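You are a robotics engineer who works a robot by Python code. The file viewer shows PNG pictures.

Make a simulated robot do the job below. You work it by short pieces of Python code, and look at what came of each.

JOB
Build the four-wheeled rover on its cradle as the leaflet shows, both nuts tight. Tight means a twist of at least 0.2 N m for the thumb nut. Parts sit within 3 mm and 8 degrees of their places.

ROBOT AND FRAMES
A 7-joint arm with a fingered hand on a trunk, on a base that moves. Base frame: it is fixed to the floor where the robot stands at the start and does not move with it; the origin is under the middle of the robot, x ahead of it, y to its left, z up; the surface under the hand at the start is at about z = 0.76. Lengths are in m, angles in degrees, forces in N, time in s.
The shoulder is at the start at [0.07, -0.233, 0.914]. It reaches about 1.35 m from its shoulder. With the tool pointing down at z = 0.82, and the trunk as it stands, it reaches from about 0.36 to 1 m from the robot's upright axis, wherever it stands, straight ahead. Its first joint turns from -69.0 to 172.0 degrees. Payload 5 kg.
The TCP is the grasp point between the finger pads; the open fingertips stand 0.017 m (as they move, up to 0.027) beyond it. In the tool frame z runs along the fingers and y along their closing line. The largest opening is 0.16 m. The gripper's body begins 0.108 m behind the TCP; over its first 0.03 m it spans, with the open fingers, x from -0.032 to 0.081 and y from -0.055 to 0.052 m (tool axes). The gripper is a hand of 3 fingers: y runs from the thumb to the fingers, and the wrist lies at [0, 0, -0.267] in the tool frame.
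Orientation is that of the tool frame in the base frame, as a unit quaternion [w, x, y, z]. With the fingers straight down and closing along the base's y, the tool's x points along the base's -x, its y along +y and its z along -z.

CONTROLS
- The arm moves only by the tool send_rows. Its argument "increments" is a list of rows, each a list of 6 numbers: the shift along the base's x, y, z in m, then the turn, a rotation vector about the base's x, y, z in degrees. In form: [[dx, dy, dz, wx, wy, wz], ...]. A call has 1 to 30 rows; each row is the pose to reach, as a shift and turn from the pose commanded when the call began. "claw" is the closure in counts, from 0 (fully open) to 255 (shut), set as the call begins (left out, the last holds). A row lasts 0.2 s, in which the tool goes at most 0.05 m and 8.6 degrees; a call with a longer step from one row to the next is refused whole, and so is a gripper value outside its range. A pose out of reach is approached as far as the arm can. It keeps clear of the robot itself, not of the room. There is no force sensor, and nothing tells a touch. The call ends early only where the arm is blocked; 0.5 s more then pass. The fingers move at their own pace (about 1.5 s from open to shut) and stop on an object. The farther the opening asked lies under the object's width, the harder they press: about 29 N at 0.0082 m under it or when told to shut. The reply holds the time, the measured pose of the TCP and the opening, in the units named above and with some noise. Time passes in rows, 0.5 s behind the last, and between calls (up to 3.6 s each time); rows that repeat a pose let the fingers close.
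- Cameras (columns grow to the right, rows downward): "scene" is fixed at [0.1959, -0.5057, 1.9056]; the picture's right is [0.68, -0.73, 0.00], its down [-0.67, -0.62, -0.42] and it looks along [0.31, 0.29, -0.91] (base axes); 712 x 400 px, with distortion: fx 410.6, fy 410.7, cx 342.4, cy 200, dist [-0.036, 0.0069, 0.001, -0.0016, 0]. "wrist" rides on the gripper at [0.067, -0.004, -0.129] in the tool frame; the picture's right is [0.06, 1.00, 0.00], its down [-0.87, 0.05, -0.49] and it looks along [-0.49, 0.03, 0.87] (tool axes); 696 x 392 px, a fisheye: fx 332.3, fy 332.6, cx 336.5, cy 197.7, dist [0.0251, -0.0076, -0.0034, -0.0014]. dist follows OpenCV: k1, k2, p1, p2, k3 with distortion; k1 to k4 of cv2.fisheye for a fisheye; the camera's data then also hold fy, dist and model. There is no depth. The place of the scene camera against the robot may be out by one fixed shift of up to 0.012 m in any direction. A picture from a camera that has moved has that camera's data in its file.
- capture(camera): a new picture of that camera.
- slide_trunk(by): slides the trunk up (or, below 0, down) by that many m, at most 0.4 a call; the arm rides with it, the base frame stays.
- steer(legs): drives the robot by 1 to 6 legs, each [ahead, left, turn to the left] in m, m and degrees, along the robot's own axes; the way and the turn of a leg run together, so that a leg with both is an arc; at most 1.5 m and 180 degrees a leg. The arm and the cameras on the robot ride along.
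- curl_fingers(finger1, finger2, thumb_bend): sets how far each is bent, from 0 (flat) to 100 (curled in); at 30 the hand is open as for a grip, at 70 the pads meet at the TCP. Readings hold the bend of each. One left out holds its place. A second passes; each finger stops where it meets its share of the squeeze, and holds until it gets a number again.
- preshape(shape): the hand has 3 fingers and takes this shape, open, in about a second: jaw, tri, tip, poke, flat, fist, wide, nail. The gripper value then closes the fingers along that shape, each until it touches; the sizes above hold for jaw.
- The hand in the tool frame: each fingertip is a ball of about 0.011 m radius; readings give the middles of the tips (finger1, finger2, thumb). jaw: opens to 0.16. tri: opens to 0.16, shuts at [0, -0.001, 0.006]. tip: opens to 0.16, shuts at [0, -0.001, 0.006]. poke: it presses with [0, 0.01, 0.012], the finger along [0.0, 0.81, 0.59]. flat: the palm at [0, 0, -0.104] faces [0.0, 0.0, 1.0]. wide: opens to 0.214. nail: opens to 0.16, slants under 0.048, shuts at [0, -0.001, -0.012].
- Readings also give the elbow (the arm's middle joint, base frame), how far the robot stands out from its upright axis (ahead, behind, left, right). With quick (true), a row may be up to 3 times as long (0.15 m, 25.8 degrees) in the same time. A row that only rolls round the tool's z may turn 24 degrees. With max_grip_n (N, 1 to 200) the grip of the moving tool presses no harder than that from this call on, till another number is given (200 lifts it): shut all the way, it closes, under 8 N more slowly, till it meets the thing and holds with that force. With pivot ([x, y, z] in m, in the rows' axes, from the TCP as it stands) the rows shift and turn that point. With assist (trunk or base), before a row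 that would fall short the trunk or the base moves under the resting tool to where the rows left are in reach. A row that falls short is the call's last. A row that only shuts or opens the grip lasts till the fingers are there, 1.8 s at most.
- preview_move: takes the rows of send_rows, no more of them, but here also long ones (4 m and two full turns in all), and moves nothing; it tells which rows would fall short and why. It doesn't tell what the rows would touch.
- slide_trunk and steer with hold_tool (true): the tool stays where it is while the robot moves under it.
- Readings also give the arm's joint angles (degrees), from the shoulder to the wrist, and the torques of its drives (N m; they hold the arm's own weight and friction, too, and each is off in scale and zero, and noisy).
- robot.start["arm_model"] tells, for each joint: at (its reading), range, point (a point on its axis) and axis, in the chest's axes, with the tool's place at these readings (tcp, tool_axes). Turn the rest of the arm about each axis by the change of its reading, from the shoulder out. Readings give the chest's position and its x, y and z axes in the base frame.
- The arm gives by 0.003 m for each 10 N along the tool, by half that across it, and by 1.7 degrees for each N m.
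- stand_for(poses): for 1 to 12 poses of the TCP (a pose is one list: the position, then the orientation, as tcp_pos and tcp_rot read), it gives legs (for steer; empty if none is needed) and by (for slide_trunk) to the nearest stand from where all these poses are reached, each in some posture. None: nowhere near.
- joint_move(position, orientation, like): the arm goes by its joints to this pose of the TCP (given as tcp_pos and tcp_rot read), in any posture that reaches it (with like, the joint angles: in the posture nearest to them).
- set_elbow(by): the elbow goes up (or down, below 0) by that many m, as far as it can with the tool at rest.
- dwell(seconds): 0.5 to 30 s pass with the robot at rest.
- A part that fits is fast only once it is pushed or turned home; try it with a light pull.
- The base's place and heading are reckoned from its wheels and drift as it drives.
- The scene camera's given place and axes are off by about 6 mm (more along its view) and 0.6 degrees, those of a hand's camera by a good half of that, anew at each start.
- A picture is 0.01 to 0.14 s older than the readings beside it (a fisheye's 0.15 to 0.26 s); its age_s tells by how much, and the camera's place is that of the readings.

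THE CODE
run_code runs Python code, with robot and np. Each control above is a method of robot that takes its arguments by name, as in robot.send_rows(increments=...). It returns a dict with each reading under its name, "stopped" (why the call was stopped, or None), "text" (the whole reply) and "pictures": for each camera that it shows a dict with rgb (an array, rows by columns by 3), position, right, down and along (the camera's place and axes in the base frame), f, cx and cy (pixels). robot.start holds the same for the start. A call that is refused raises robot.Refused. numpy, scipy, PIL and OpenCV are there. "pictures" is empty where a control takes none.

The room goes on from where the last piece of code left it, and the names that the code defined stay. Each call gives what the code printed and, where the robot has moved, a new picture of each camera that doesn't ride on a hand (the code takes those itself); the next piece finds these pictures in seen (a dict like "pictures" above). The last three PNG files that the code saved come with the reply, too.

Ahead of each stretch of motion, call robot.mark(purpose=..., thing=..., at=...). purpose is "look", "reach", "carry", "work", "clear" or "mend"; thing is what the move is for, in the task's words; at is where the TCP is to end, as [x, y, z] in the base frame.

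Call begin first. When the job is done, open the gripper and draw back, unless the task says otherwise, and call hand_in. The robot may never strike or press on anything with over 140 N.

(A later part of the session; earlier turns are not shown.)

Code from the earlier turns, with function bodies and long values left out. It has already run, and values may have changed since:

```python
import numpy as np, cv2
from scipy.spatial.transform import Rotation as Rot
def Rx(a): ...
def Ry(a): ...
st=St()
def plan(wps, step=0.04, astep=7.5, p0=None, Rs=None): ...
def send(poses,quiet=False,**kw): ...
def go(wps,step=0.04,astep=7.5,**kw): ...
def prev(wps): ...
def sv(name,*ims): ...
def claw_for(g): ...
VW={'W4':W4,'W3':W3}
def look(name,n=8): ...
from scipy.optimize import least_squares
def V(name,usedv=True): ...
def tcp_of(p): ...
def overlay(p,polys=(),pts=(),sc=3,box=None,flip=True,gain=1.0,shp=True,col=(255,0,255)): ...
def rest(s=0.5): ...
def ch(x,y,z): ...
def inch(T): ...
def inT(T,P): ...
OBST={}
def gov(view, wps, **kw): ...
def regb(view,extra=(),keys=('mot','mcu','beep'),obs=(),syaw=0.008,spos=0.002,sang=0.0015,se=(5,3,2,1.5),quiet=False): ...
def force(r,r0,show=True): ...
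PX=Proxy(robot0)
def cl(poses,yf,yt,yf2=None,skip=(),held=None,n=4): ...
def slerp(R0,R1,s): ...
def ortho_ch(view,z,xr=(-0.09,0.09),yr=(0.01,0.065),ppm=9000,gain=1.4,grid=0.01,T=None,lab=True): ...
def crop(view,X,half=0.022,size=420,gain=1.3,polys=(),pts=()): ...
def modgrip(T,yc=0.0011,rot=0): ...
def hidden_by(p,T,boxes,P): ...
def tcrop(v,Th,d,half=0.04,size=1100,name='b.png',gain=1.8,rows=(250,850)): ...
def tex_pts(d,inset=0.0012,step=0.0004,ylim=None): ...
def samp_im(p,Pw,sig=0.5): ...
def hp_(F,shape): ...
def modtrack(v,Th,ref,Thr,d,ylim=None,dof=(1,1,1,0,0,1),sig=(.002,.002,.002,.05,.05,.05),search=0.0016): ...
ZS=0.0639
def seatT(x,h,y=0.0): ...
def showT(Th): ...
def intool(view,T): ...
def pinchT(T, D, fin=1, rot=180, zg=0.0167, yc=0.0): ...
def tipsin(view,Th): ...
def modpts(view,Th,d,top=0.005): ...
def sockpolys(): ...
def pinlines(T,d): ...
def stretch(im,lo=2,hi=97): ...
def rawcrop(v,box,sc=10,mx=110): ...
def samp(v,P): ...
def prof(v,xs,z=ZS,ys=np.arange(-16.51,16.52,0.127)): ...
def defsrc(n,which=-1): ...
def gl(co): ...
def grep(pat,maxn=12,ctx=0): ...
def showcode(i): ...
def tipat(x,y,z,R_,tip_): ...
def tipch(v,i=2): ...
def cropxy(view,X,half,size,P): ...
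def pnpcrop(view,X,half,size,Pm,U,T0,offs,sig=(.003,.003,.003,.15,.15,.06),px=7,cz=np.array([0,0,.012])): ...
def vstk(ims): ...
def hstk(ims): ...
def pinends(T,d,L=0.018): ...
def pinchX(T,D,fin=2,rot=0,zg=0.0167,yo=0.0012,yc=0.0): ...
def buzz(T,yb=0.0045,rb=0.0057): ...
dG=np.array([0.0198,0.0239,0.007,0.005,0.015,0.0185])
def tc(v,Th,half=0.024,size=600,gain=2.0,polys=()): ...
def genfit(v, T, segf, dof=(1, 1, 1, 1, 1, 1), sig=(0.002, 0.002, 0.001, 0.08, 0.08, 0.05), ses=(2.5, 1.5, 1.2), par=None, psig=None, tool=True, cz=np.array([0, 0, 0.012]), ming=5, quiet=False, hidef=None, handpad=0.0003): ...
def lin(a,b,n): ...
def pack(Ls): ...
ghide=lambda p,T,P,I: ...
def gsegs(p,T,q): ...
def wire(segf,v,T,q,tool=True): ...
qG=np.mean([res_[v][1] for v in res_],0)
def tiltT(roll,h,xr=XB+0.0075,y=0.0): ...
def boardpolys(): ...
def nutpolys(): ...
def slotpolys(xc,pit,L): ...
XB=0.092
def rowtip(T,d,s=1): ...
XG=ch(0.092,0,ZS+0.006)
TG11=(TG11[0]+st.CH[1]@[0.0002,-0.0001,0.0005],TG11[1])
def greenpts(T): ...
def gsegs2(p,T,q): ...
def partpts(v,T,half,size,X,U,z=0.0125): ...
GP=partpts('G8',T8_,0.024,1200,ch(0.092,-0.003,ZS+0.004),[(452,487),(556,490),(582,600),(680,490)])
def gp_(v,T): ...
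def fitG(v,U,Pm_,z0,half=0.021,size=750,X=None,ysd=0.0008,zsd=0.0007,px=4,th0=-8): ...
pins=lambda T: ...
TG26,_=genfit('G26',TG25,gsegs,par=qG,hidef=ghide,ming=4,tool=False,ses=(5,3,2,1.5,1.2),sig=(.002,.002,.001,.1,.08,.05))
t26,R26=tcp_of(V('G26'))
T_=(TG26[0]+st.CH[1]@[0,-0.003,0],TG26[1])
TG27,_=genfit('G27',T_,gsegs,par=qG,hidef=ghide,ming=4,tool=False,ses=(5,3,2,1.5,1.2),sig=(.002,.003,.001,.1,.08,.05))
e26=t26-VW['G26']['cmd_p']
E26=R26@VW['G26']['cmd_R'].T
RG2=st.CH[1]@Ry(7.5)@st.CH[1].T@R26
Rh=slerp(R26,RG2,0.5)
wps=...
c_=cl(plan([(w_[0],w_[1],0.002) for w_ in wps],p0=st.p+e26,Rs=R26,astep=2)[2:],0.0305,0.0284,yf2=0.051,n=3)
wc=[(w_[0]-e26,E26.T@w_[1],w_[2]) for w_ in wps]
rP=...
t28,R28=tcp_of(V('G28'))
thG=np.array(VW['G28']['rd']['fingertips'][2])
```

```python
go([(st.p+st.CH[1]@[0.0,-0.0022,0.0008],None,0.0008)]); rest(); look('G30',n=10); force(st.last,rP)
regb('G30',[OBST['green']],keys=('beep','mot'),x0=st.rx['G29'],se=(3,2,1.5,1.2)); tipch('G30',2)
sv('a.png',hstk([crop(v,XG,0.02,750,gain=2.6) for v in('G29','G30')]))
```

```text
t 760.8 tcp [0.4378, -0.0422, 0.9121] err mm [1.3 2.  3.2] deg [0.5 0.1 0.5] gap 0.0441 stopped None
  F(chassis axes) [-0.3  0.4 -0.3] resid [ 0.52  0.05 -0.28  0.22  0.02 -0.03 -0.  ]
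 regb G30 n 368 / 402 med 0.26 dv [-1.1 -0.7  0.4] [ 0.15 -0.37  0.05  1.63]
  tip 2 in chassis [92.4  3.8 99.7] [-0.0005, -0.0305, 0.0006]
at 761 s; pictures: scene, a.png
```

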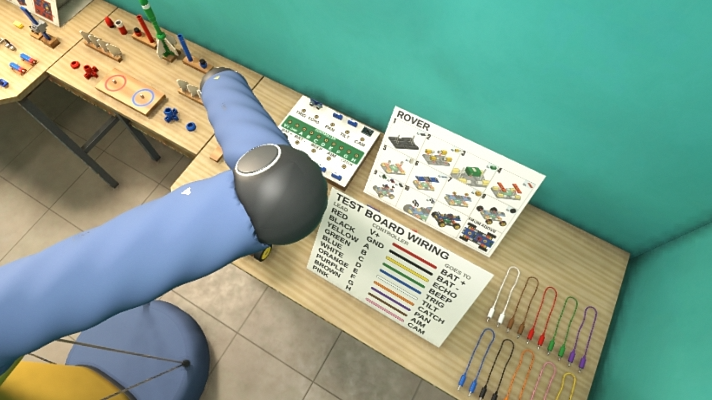

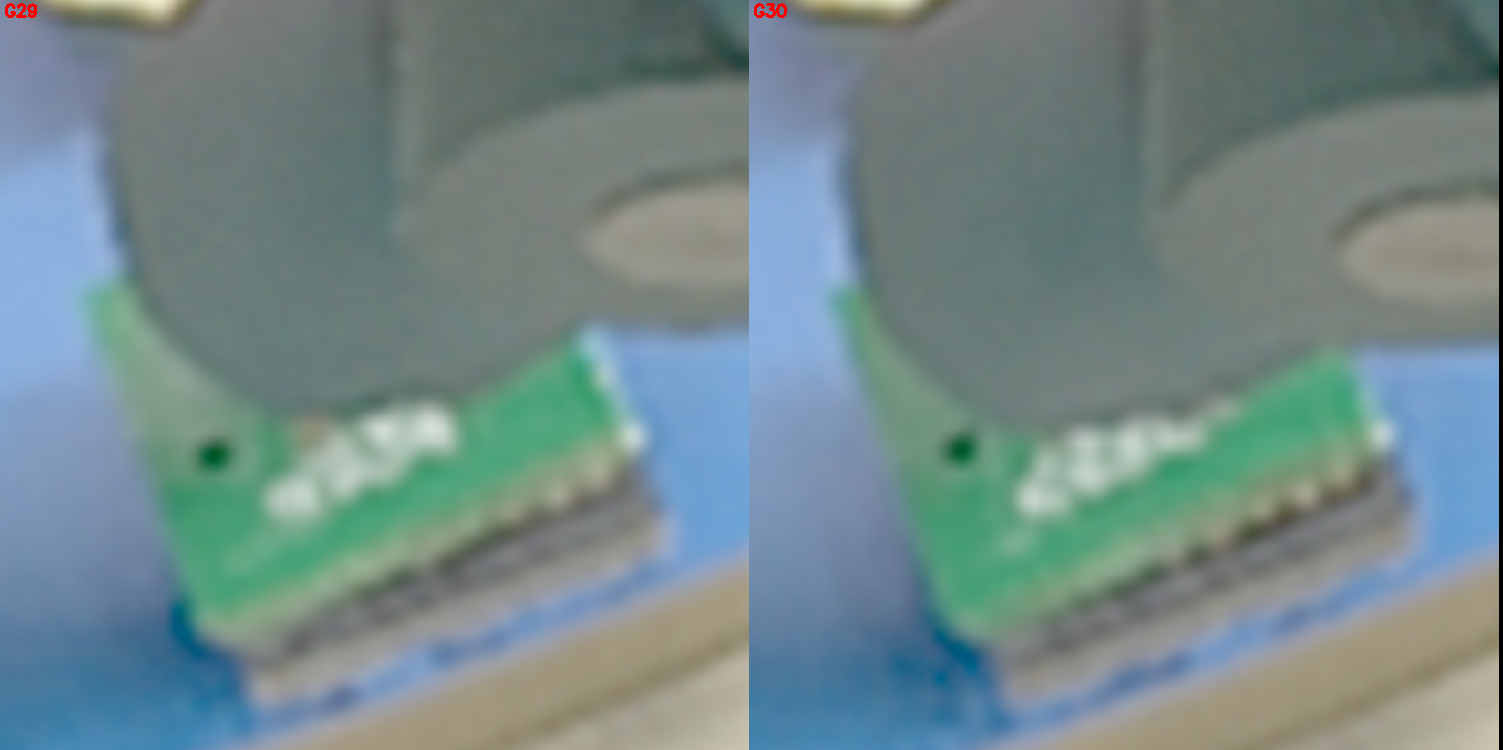

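```python
for i in range(3):
    r=rest(); print(r['clock'],r['tcp_pos'],r['fingertips'][2],r['bend'],np.round((np.array(r['tcp_pos'])-st.p)*1000,1)); force(r,rP)
look('G31',n=10)
regb('G31',[OBST['green']],keys=('beep','mot'),x0=st.rx['G29'],se=(3,2,1.5,1.2)); tipch('G31',2)
sv('a.png',hstk([crop(v,XG,0.02,750,gain=2.6) for v in('G30','G31')]))
sv('b.png',overlay(V('G31'),sockpolys()+nutpolys()+boardpolys(),sc=2,gain=1.3))
```

```text
761.8 [0.4388, -0.0441, 0.9088] [0.0003, -0.0225, 0.0068] [60.0, 49.0, 67.0] [ 2.3  0.1 -0.1]
  F(chassis axes) [0.2 0.1 0.2] resid [ 0.11 -0.22 -0.1  -0.43  0.    0.08 -0.01]
762.3 [0.4388, -0.0441, 0.909] [0.0001, -0.0279, 0.0029] [60.0, 49.0, 60.0] [2.3 0.1 0.1]
  F(chassis axes) [ 0.2  1.4 -0.5] resid [ 0.12  0.27  0.01 -0.59  0.02  0.12 -0.01]
762.8 [0.4395, -0.0433, 0.9102] [-0.0006, -0.0289, 0.0045] [60.0, 49.0, 61.0] [3.  0.9 1.3]
  F(chassis axes) [-0.6 -1.1 -3.8] resid [-0.22  0.57  0.27 -0.63  0.02  0.12 -0.06]
 regb G31 n 359 / 408 med 0.27 dv [-1.6 -2.4 -2.3] [ 0.13 -0.37  0.02  0.55]
  tip 2 in chassis [91.4 -1.2 95.5] [-0.0006, -0.0289, 0.0045]
at 763 s; pictures: scene, a.png, b.png
```

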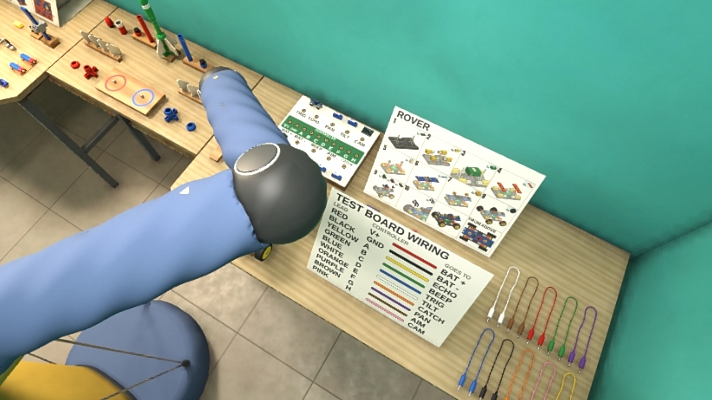

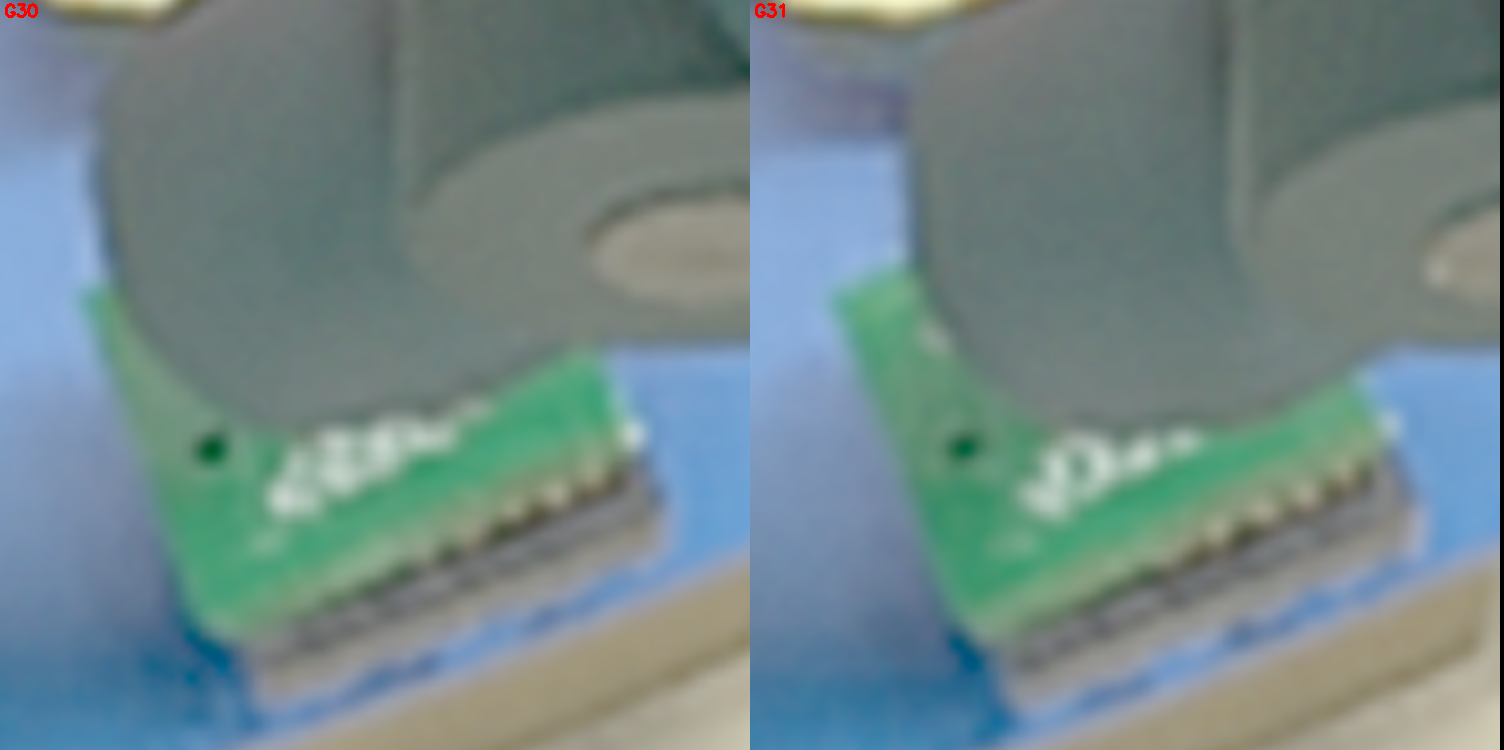

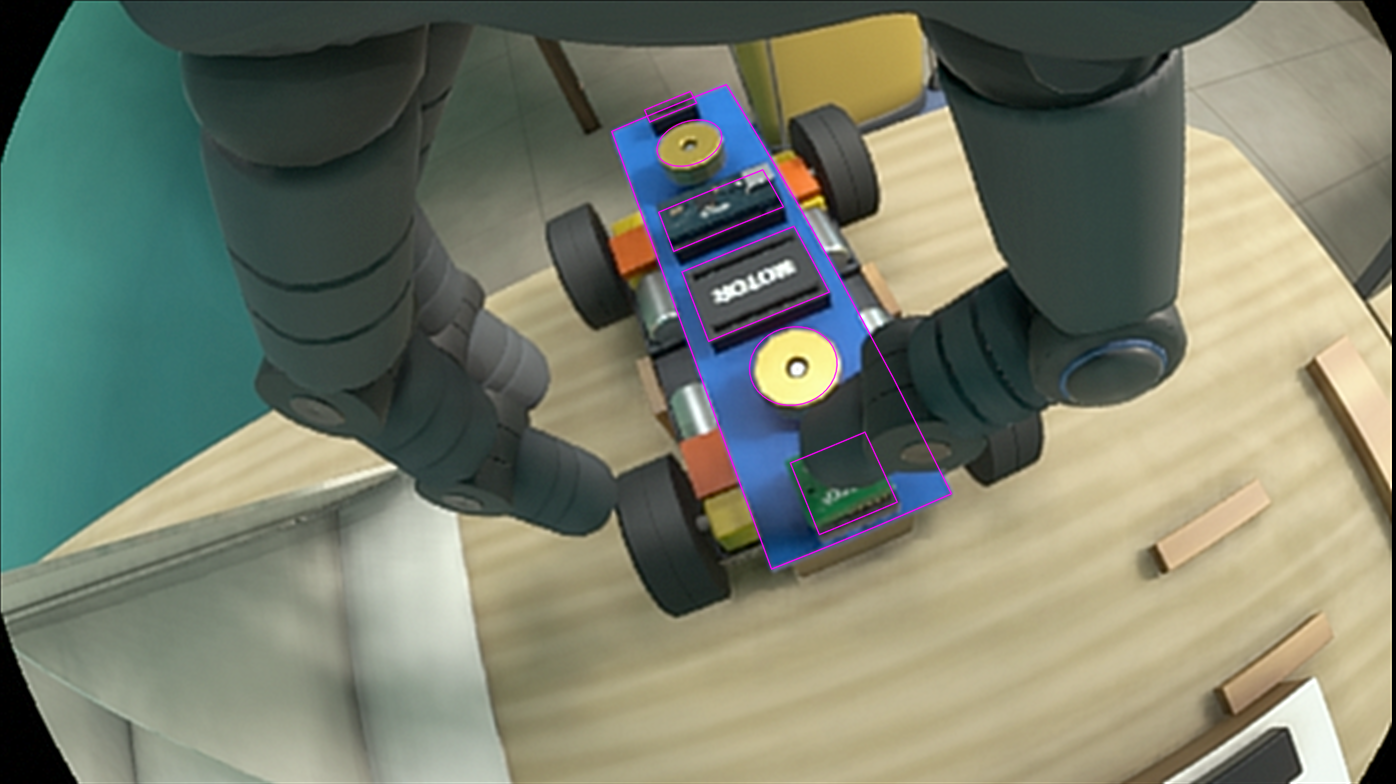

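```python
e28=t28-VW['G28']['cmd_p']; E28=R28@VW['G28']['cmd_R'].T; thJ=np.array([0,-0.029,0.005])
Rw=R28
wps=[(st.p+e28+[0,0,0.003],Rw,0.002),(st.p+e28+[0,0,0.009],Rw,0.006),(tipat(92,18,101,Rw,thJ),Rw,0.018),(tipat(92,27,90,Rw,thJ),Rw,0.015),(tipat(92,27,76,Rw,thJ),Rw,0.008)]
OBST['green']=greenpts((ch(XB,0.001,ZS-0.0015),st.CH[1]@Rx(9)))
c_=cl(plan([(w_[0],w_[1],0.002) for w_ in wps],p0=st.p+e28,Rs=Rw,astep=2)[5:],0.028,0.029,n=4); print(c_)
wc=[(w_[0]-e28,E28.T@w_[1],w_[2]) for w_ in wps]
if c_[0][1]>1 and 'every row is in reach' in prev(wc):
    PX.mark(purpose='mend',thing='green beeper module, nudged off the rim into its slots',at=tipat(92,20,75,Rw,thJ).tolist())
    P_=plan(wc); send(P_[:3]); send(P_[3:],claw=claw_for(0.034),max_grip_n=200); rest(); look('G32',n=10); rP=st.last; print(rP['fingertips'])
    regb('G32',[OBST['green']],keys=('beep','mot'),x0=st.rx['G31'],se=(3,2,1.5,1.2)); tipch('G32',2)
    T_=(ch(XB,0.001,ZS-0.0015),st.CH[1]@Rx(10))
    TG32,_=genfit('G32',T_,gsegs,par=qG,hidef=ghide,ming=4,tool=False,ses=(5,3,2,1.5,1.2),sig=(.002,.003,.001,.12,.08,.05)); print(inch(TG32)); pinends(TG32,dG,0.0094)
    sv('a.png',hstk([crop('G32',XG,0.02,750,gain=2.6,polys=pp) for pp in((),wire(gsegs,'G32',TG32,qG,False)+sockpolys())]))
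```

```text
[('green', 4.3, 'thtip'), ('nutF', 7.1, 'f2tip'), ('sock', 7.6, 'thtip'), ('pcb', 8.8, 'thtip')]
every row is in reach
fingertips at the last pose, as now bent (base frame): [[0.444, -0.053, 0.892], [0.41, -0.07, 0.894], [0.439, 0.006, 0.879]]
t 763.8 tcp [0.4394, -0.044, 0.919] err mm [2.9 0.2 1.1] deg [0.1 0.  0.3] gap 0.0439 stopped None
t 765.2 tcp [0.4316, -0.0179, 0.8897] err mm [ 1.6 -0.6 -1.7] deg [-0.1  0.1  0.1] gap 0.0347 stopped None
[[0.0152, 0.027, 0.0057], [-0.0149, 0.028, 0.0053], [-0.0001, -0.029, 0.0051]]
 regb G32 n 278 / 365 med 0.16 dv [-1.2 -1.4 -2.3] [ 0.13 -0.38  0.02  0.63]
  tip 2 in chassis [90.6 27.1 75.4] [-0.0001, -0.029, 0.0051]
 fit G32 n 115 / 156 d [   0.    -0.8   -2.1   23.9 -121.    17.5] sd [0.18 0.14 0.45 8.78 9.49 6.44] edges [0.02, 0.11, 0.03, 0.07, 0.14, 0.6]
(array([93.5,  0.9, 60.4]), array([11.39, -7.  , -0.3 ]))
[[86.2, -8.3, 57.6], [85.8, 10.1, 61.3], [101.1, -8.4, 59.4], [100.7, 10.1, 63.1]]
at 766 s; pictures: scene, a.png
```

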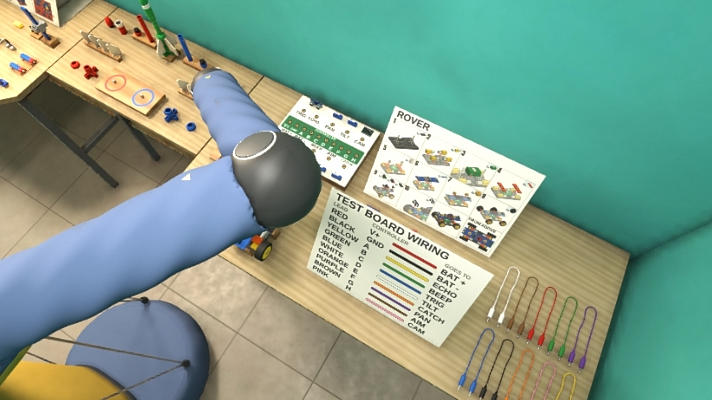

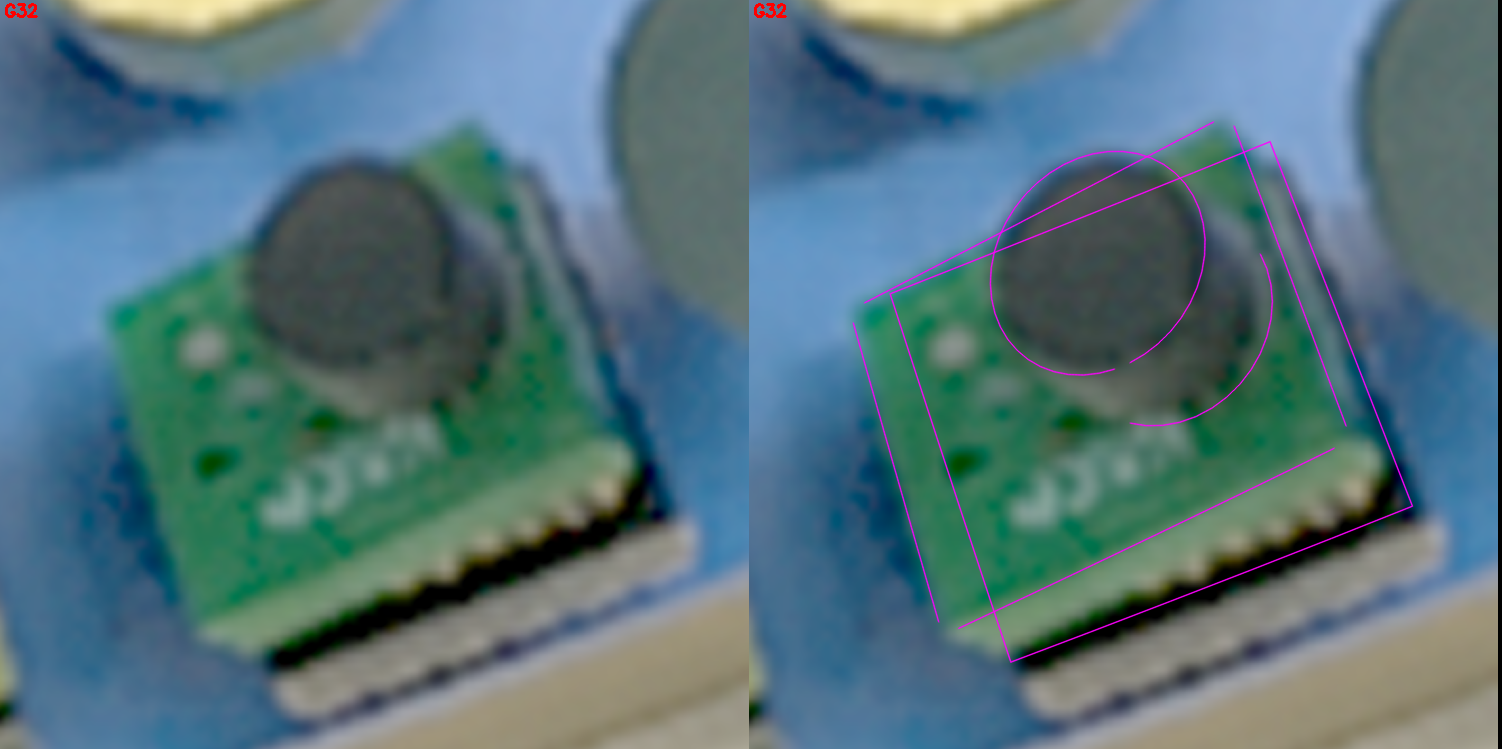

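```python
def gridcrop(v,X,half,size,gain=2.6,step=100,polys=()):
    im=crop(v,X,half,size,gain=gain,polys=polys).copy()
    for x in range(step,size,step):
        for y in range(step,size,step): cv2.drawMarker(im,(x,y),(255,255,0),cv2.MARKER_CROSS,7,1)
    return im
sv('a.png',gridcrop('G11',XG,0.022,1200)); sv('b.png',gridcrop('G12',XG,0.022,1200)); sv('c.png',gridcrop('G32',XG,0.019,1200))
for v in('G11','G12','G18','G26','G28','G29','G32'): print(v,np.round(st.CH[1].T@(V(v)['position']-XG)*1000,1))
```

```text
G11 [ 66.4 -59.  140.2]
G12 [ 15.4 -48.4 171. ]
G18 [ 58.8  32.5 172.9]
G26 [ 38.9  19.7 153.1]
G28 [ 56.8  -9.2 177.2]
G29 [ 56.   -8.4 174.7]
G32 [ 54.4  16.  153. ]
at 766 s; pictures: a.png, b.png, c.png
```

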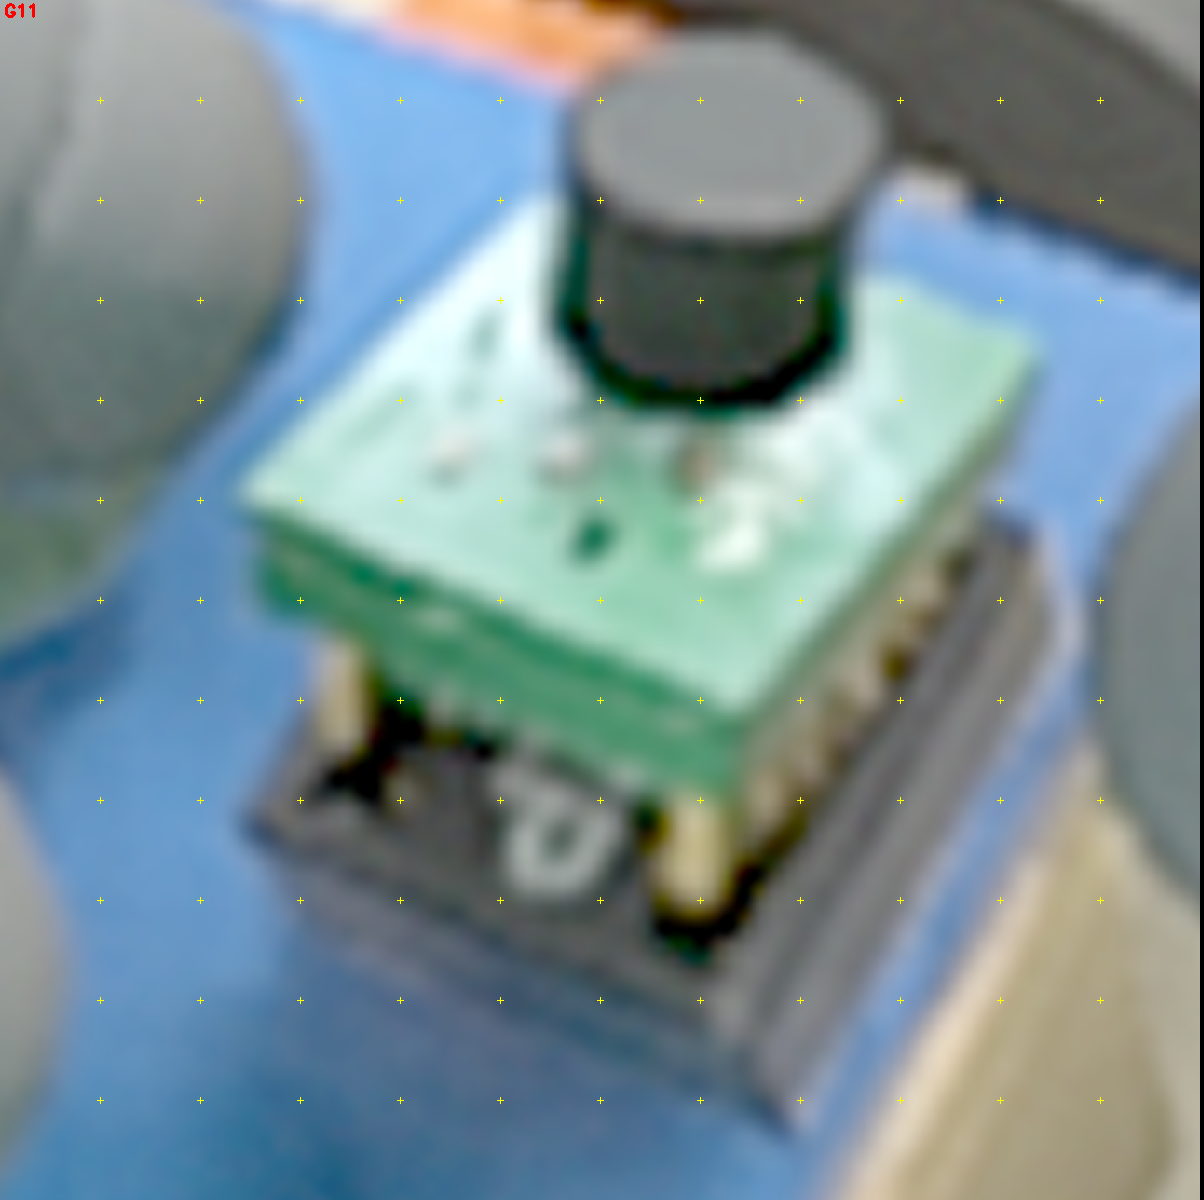

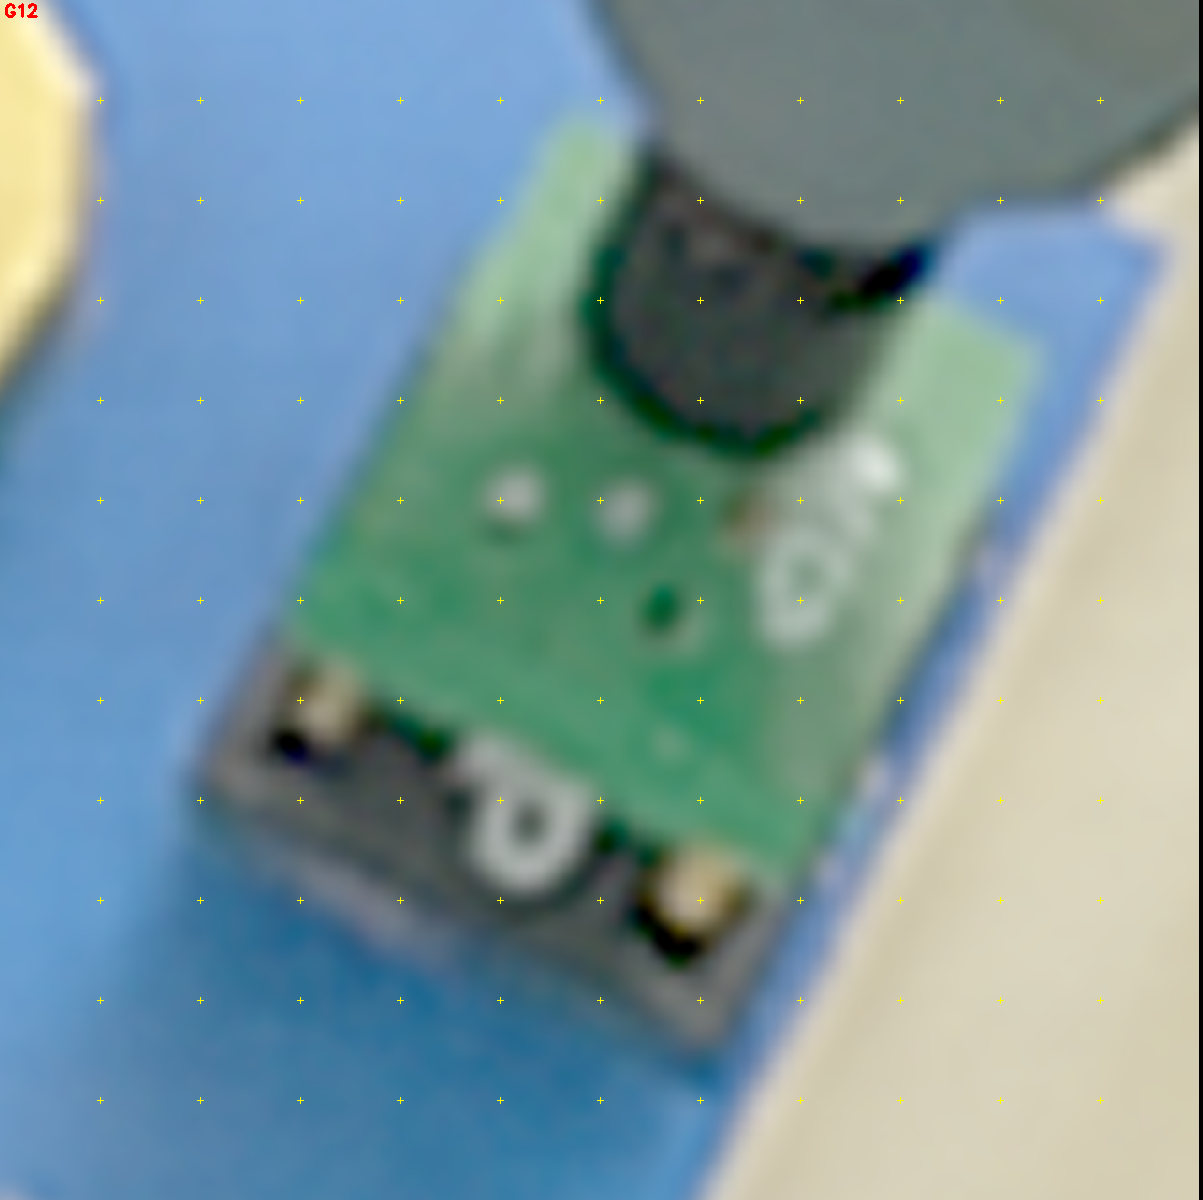

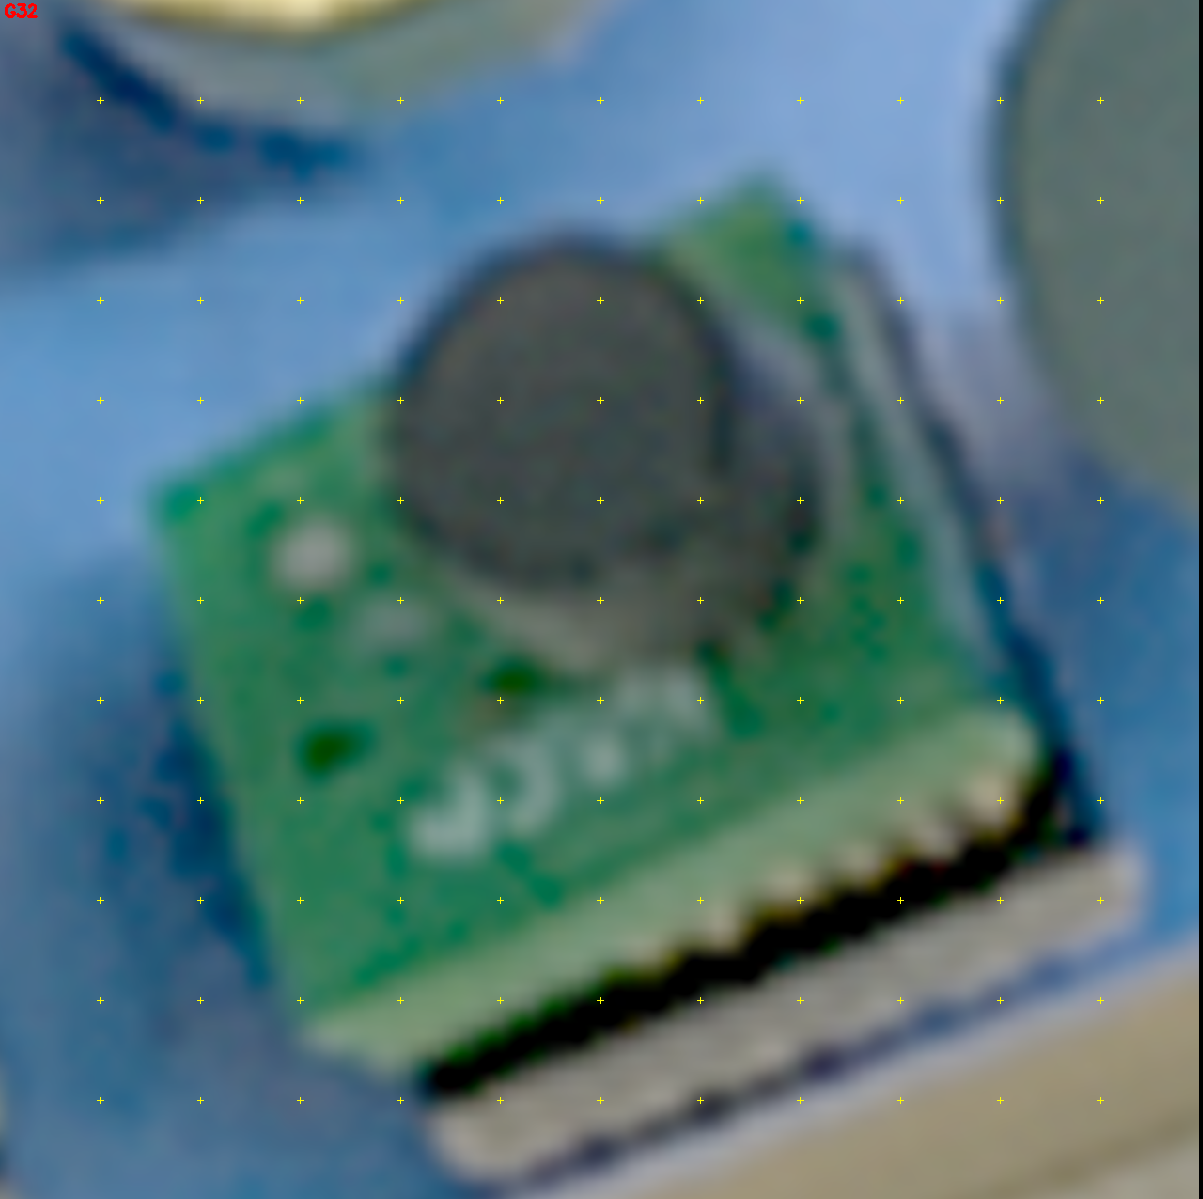

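```python
def Gpts(q):
    W_,L_,ts,lp,xb,yb,hb=q[:7]; a,b=W_/2,L_/2; zt=0.012; P={}
    for sx,nx in((-1,'m'),(1,'p')):
        for sy,ny in((-1,'m'),(1,'p')):
            P['t'+nx+ny]=(sx*a,sy*b,zt); P['b'+nx+ny]=(sx*a,sy*b,zt-ts); P['p'+nx+ny]=(sx*.0075,sy*.0094,zt-ts-lp)
    P['bt']=(xb,yb,zt+hb); P['bb']=(xb,yb,zt)
    for i in range(4): P['c%d'%i]=(q[7+2*i],q[8+2*i],0.0126)
    return P
Ssk={'smm':(80.6,-11.8,63.9),'spm':(103.3,-11.8,63.9),'spp':(103.3,11.8,63.9),'smp':(80.6,11.8,63.9),'sbpm':(103.3,-11.8,55.4)}
OB_={'G11':(0.022,0,dict(tmm=(243,492),tpm=(742,715),tpp=(1040,345),bmm=(262,608),bpm=(730,808),pmm=(342,762),ppm=(693,918),bt=(728,132),bb=(702,320),c0=(450,456),c1=(566,455),c2=(592,538),c3=(697,460),smm=(245,825),spm=(722,1032),spp=(1030,530),sbpm=(790,1135))),
 'G12':(0.022,0,dict(tmp=(565,112),tpp=(1045,345),bmm=(282,640),bpm=(785,885),pmm=(318,738),ppm=(688,930),bb=(742,322),c0=(514,497),c1=(623,510),c2=(661,610),c3=(745,517),smm=(195,785),spm=(715,1050))),
 'G32':(0.019,1,dict(tmm=(145,492),tmp=(765,172),tpm=(302,1030),tpp=(985,705),bpm=(395,1075),bpp=(1045,760),bt=(562,412),c0=(312,553),c1=(393,625),c2=(325,750),c3=(503,693),spm=(422,1105),spp=(1105,843),smp=(865,240)))}
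q0=np.r_[0.0202,0.0241,0.005,0.007,-0.00085,0.0051,0.009,GP[:,:2].ravel()]; qs=np.r_[.0002,.0002,.001,.002,.001,.001,.002,[.001]*8]
def bundle(OB_,T0s,q0,qs,px=7,xpr=None):
    vs=list(OB_); n=len(T0s)
    def un(x):
        q=q0+x[:len(q0)]; Ts=[]
        for i,T in enumerate(T0s):
            e=x[len(q0)+6*i:len(q0)+6*i+6]; Ts.append((T[0]+st.CH[1]@e[:3],T[1]@Rot.from_rotvec(e[3:]).as_matrix()))
        return q,Ts,x[len(q0)+6*n:].reshape(-1,2)
    sg=np.r_[qs,np.tile([.003,.003,.004,.3,.2,.1],n),[15.]*(2*len(vs))]
    def res(x,show=False):
        q,Ts,of=un(x); P=Gpts(q); out=[]
        for j,v in enumerate(vs):
            half,k,U=OB_[v]; X=np.array([ch(*(np.array(Ssk[n_])/1000)) if n_ in Ssk else inT(Ts[k],np.array([P[n_]]))[0] for n_ in U])
            e=cropxy(v,XG,half,1200,X)+of[j]-np.array(list(U.values()),float); out.append(e.ravel()/px)
            if show: print(v,{n_:np.round(e_).astype(int).tolist() for n_,e_ in zip(U,e)},np.round(of[j]))
        return np.r_[np.concatenate(out),x/sg]
    s=least_squares(res,np.zeros(len(sg)),x_scale=sg); res(s.x,True); sd=np.sqrt(np.diag(np.linalg.inv(s.jac.T@s.jac)))*1000
    q,Ts,_=un(s.x); print('q',np.round(q[:7]*1000,2),'sd',np.round(sd[:7],2))
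    for i,T in enumerate(Ts):
        print(inch(T),'sd',np.round(sd[len(q0)+6*i:len(q0)+6*i+6],1)); P=Gpts(q); print({k:inch((inT(T,np.array([P[k]]))[0],np.eye(3)))[0].tolist() for k in('pmm','pmp','ppm','ppp','bmm','bpm','bmp','bpp','bt')})
    return q,Ts
qB,Ts=bundle(OB_,[TG11,TG32],q0,qs)
```

```text
G11 {'tmm': [4, 4], 'tpm': [5, -11], 'tpp': [5, -9], 'bmm': [-15, 2], 'bpm': [5, 11], 'pmm': [-2, 0], 'ppm': [-1, -2], 'bt': [0, -1], 'bb': [9, 5], 'c0': [1, -3], 'c1': [-1, 5], 'c2': [-4, 3], 'c3': [-2, 0], 'smm': [-22, -4], 'spm': [21, 12], 'spp': [4, -12], 'sbpm': [-7, 1]} [-3. -7.]
G12 {'tmp': [6, 0], 'tpp': [2, 0], 'bmm': [-2, -7], 'bpm': [3, 4], 'pmm': [0, 3], 'ppm': [-5, -4], 'bb': [-12, 7], 'c0': [-2, 2], 'c1': [0, -3], 'c2': [1, 1], 'c3': [3, -9], 'smm': [-13, -2], 'spm': [16, 7]} [8. 3.]
G32 {'tmm': [0, 4], 'tmp': [6, -7], 'tpm': [5, 7], 'tpp': [-6, 4], 'bpm': [-8, -4], 'bpp': [-2, -6], 'bt': [4, -3], 'c0': [1, 1], 'c1': [1, 0], 'c2': [4, -1], 'c3': [-5, 5], 'spm': [-4, 6], 'spp': [1, 1], 'smp': [1, -11]} [ 9. 14.]
q [19.95 23.89  5.39  8.27 -0.86  5.66  8.87] sd [0.13 0.17 0.2  0.29 0.18 0.21 0.3 ]
(array([91.9,  0.8, 63.4]), array([-23.05,   3.87,   0.37])) sd [ 0.2  0.3  0.5 12.7 10.6  8. ]
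{'pmm': [84.6, -8.5, 66.1], 'pmp': [84.0, 8.8, 58.7], 'ppm': [99.6, -8.4, 65.1], 'ppp': [99.0, 8.8, 57.7], 'bmm': [82.7, -7.7, 74.8], 'bpm': [102.6, -7.5, 73.5], 'bmp': [82.0, 14.3, 65.5], 'bpp': [101.9, 14.4, 64.2], 'bt': [92.1, 14.2, 80.4]}
(array([92.3,  0.8, 59.5]), array([11.97, -5.34,  0.09])) sd [ 0.5  0.3  1.2 20.  18.7  9.4]
{'pmm': [85.1, -8.1, 55.3], 'pmp': [84.8, 10.3, 59.2], 'ppm': [100.1, -8.0, 56.7], 'ppp': [99.7, 10.3, 60.6], 'bmm': [82.0, -12.3, 62.6], 'bpm': [101.8, -12.2, 64.4], 'bmp': [81.5, 11.1, 67.5], 'bpp': [101.3, 11.1, 69.4], 'bt': [89.4, 2.0, 81.0]}
at 766 s; pictures: none, as the robot has not moved
```

```python
ims=[ortho_ch(v,ZS,xr=(0.072,0.110),yr=(-0.019,0.019),ppm=13000,gain=2.4,grid=0.005) for v in('G26','G27','G28','G29','G31','G32')]
sv('a.png',vstk([hstk(ims[:3]),hstk(ims[3:])]))
for v in('G26','G27','G28','G29','G30','G31','G32'): print(v,np.round(st.CH[1].T@(V(v)['position']-ch(XB,0,ZS))*1000,1))
```

```text
G26 [ 38.9  19.7 159.1]
G27 [ 36.1   9.1 161.8]
G28 [ 56.8  -9.2 183.2]
G29 [ 56.   -8.4 180.7]
G30 [ 56.2  -9.2 179.2]
G31 [ 55.5 -12.7 178.6]
G32 [ 54.4  16.  159. ]
at 766 s; pictures: a.png
```

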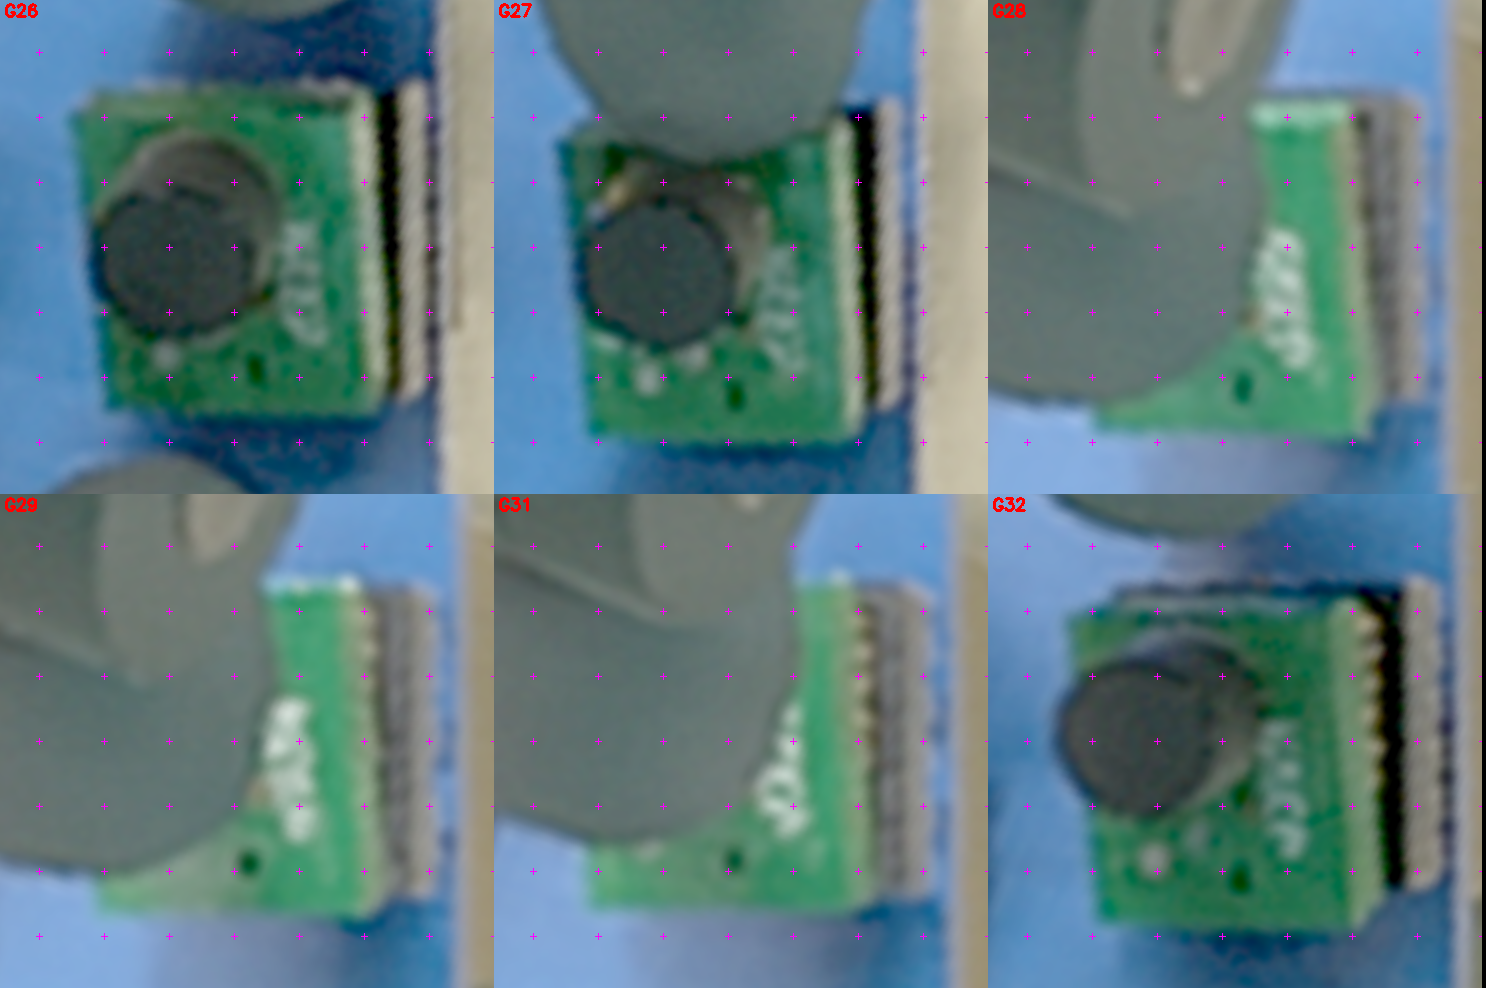

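```python
t32,R32=tcp_of(V('G32')); thG=np.array(VW['G32']['rd']['fingertips'][2])
gov('G32',[(tipat(91.5,21.5,75,R32,thG),None,0.003),(tipat(91.5,18.3,75,R32,thG),None,0.0008)]); rest(); look('G33',n=10); force(st.last,rP); print(st.last['fingertips'])
regb('G33',[OBST['green']],keys=('beep','mot'),x0=st.rx['G32'],se=(3,2,1.5,1.2)); tipch('G33',2)
ims=[ortho_ch(v,ZS,xr=(0.072,0.110),yr=(-0.019,0.019),ppm=19000,gain=2.4,grid=0.005) for v in('G32','G33')]
sv('a.png',hstk(ims)); print(np.round(st.CH[1].T@(V('G33')['position']-ch(XB,0,ZS))*1000,1))
```

```text
t 767.4 tcp [0.435, -0.0256, 0.8894] err mm [ 2.2  0.1 -1.6] deg [0.1 0.1 0.3] gap 0.0347 stopped None
  F(chassis axes) [ 0.1 -3.  -1.1] resid [ 0.19 -0.38 -0.2   0.13 -0.01 -0.03  0.09]
[[0.0152, 0.027, 0.0057], [-0.0149, 0.028, 0.0053], [0.0008, -0.0299, 0.0056]]
 regb G33 n 298 / 402 med 0.22 dv [-0.9 -1.7 -1.5] [ 0.12 -0.42  0.04  1.16]
  tip 2 in chassis [94.  20.2 74.2] [0.0008, -0.0299, 0.0056]
[ 56.6   9.1 158.4]
at 768 s; pictures: scene, a.png
```

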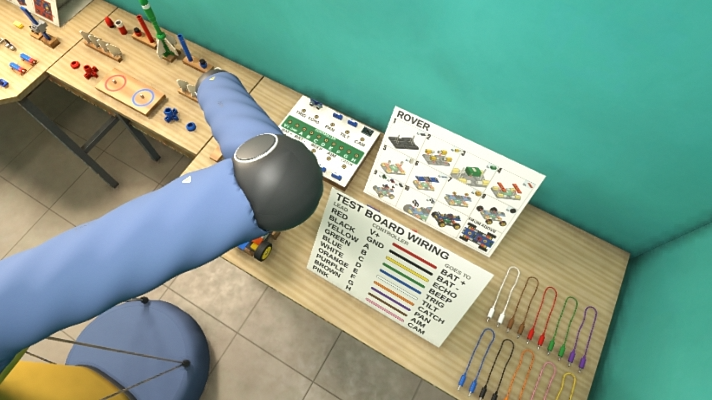

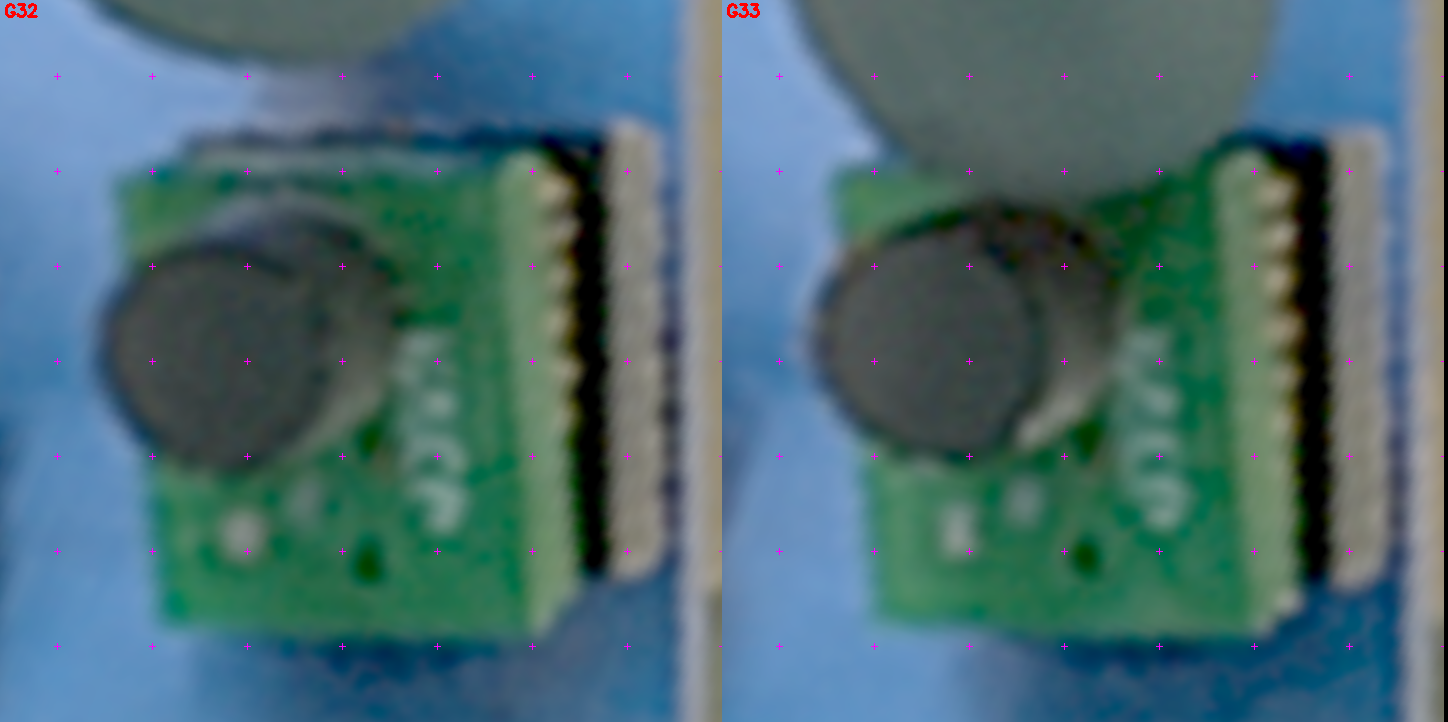

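```python
t33,R33=tcp_of(V('G33')); C_=st.CH[1]
wps=[(t33+C_@[0,0.005,0.001],None,0.005),(t33+C_@[0.05,0.006,0.0],None,0.03),(t33+C_@[0.085,0.002,-0.035],None,0.03)]
c_=cl(plan([(w_[0],w_[1],0.002) for w_ in wps],p0=t33,Rs=R33,astep=2)[2:],0.028,0.029,n=4); print(c_)
if c_[0][1]>1 and 'every row is in reach' in prev(wps):
    PX.mark(purpose='look',thing='green beeper module, its pins from the side',at=wps[-1][0].tolist())
    gov('G33',wps); rest(); look('G34',n=16)
    st.dv['G34']=st.dv['G33']; st.rx['G34']=st.rx['G33']
    print(np.round(st.CH[1].T@(V('G34')['position']-ch(XB,0,ZS))*1000,1))
    sv('a.png',gridcrop('G34',XG,0.022,1200,gain=2.2)); sv('b.png',overlay(V('G34'),sockpolys()+nutpolys()+boardpolys(),sc=2,gain=1.2))
```

```text
[('green', 2.2, 'thtip'), ('sock', 5.9, 'thtip'), ('nutF', 7.9, 'f2tip'), ('pcb', 8.5, 'thtip')]
every row is in reach
fingertips at the last pose, as now bent (base frame): [[0.532, -0.036, 0.852], [0.502, -0.032, 0.85], [0.527, 0.021, 0.839]]
t 770.1 tcp [0.5172, -0.0038, 0.8533] err mm [ 1.9  1.4 -2.7] deg [-0.1  0.   0.3] gap 0.0345 stopped None
[141.3   9.9 123.3]
at 771 s; pictures: scene, a.png, b.png
```

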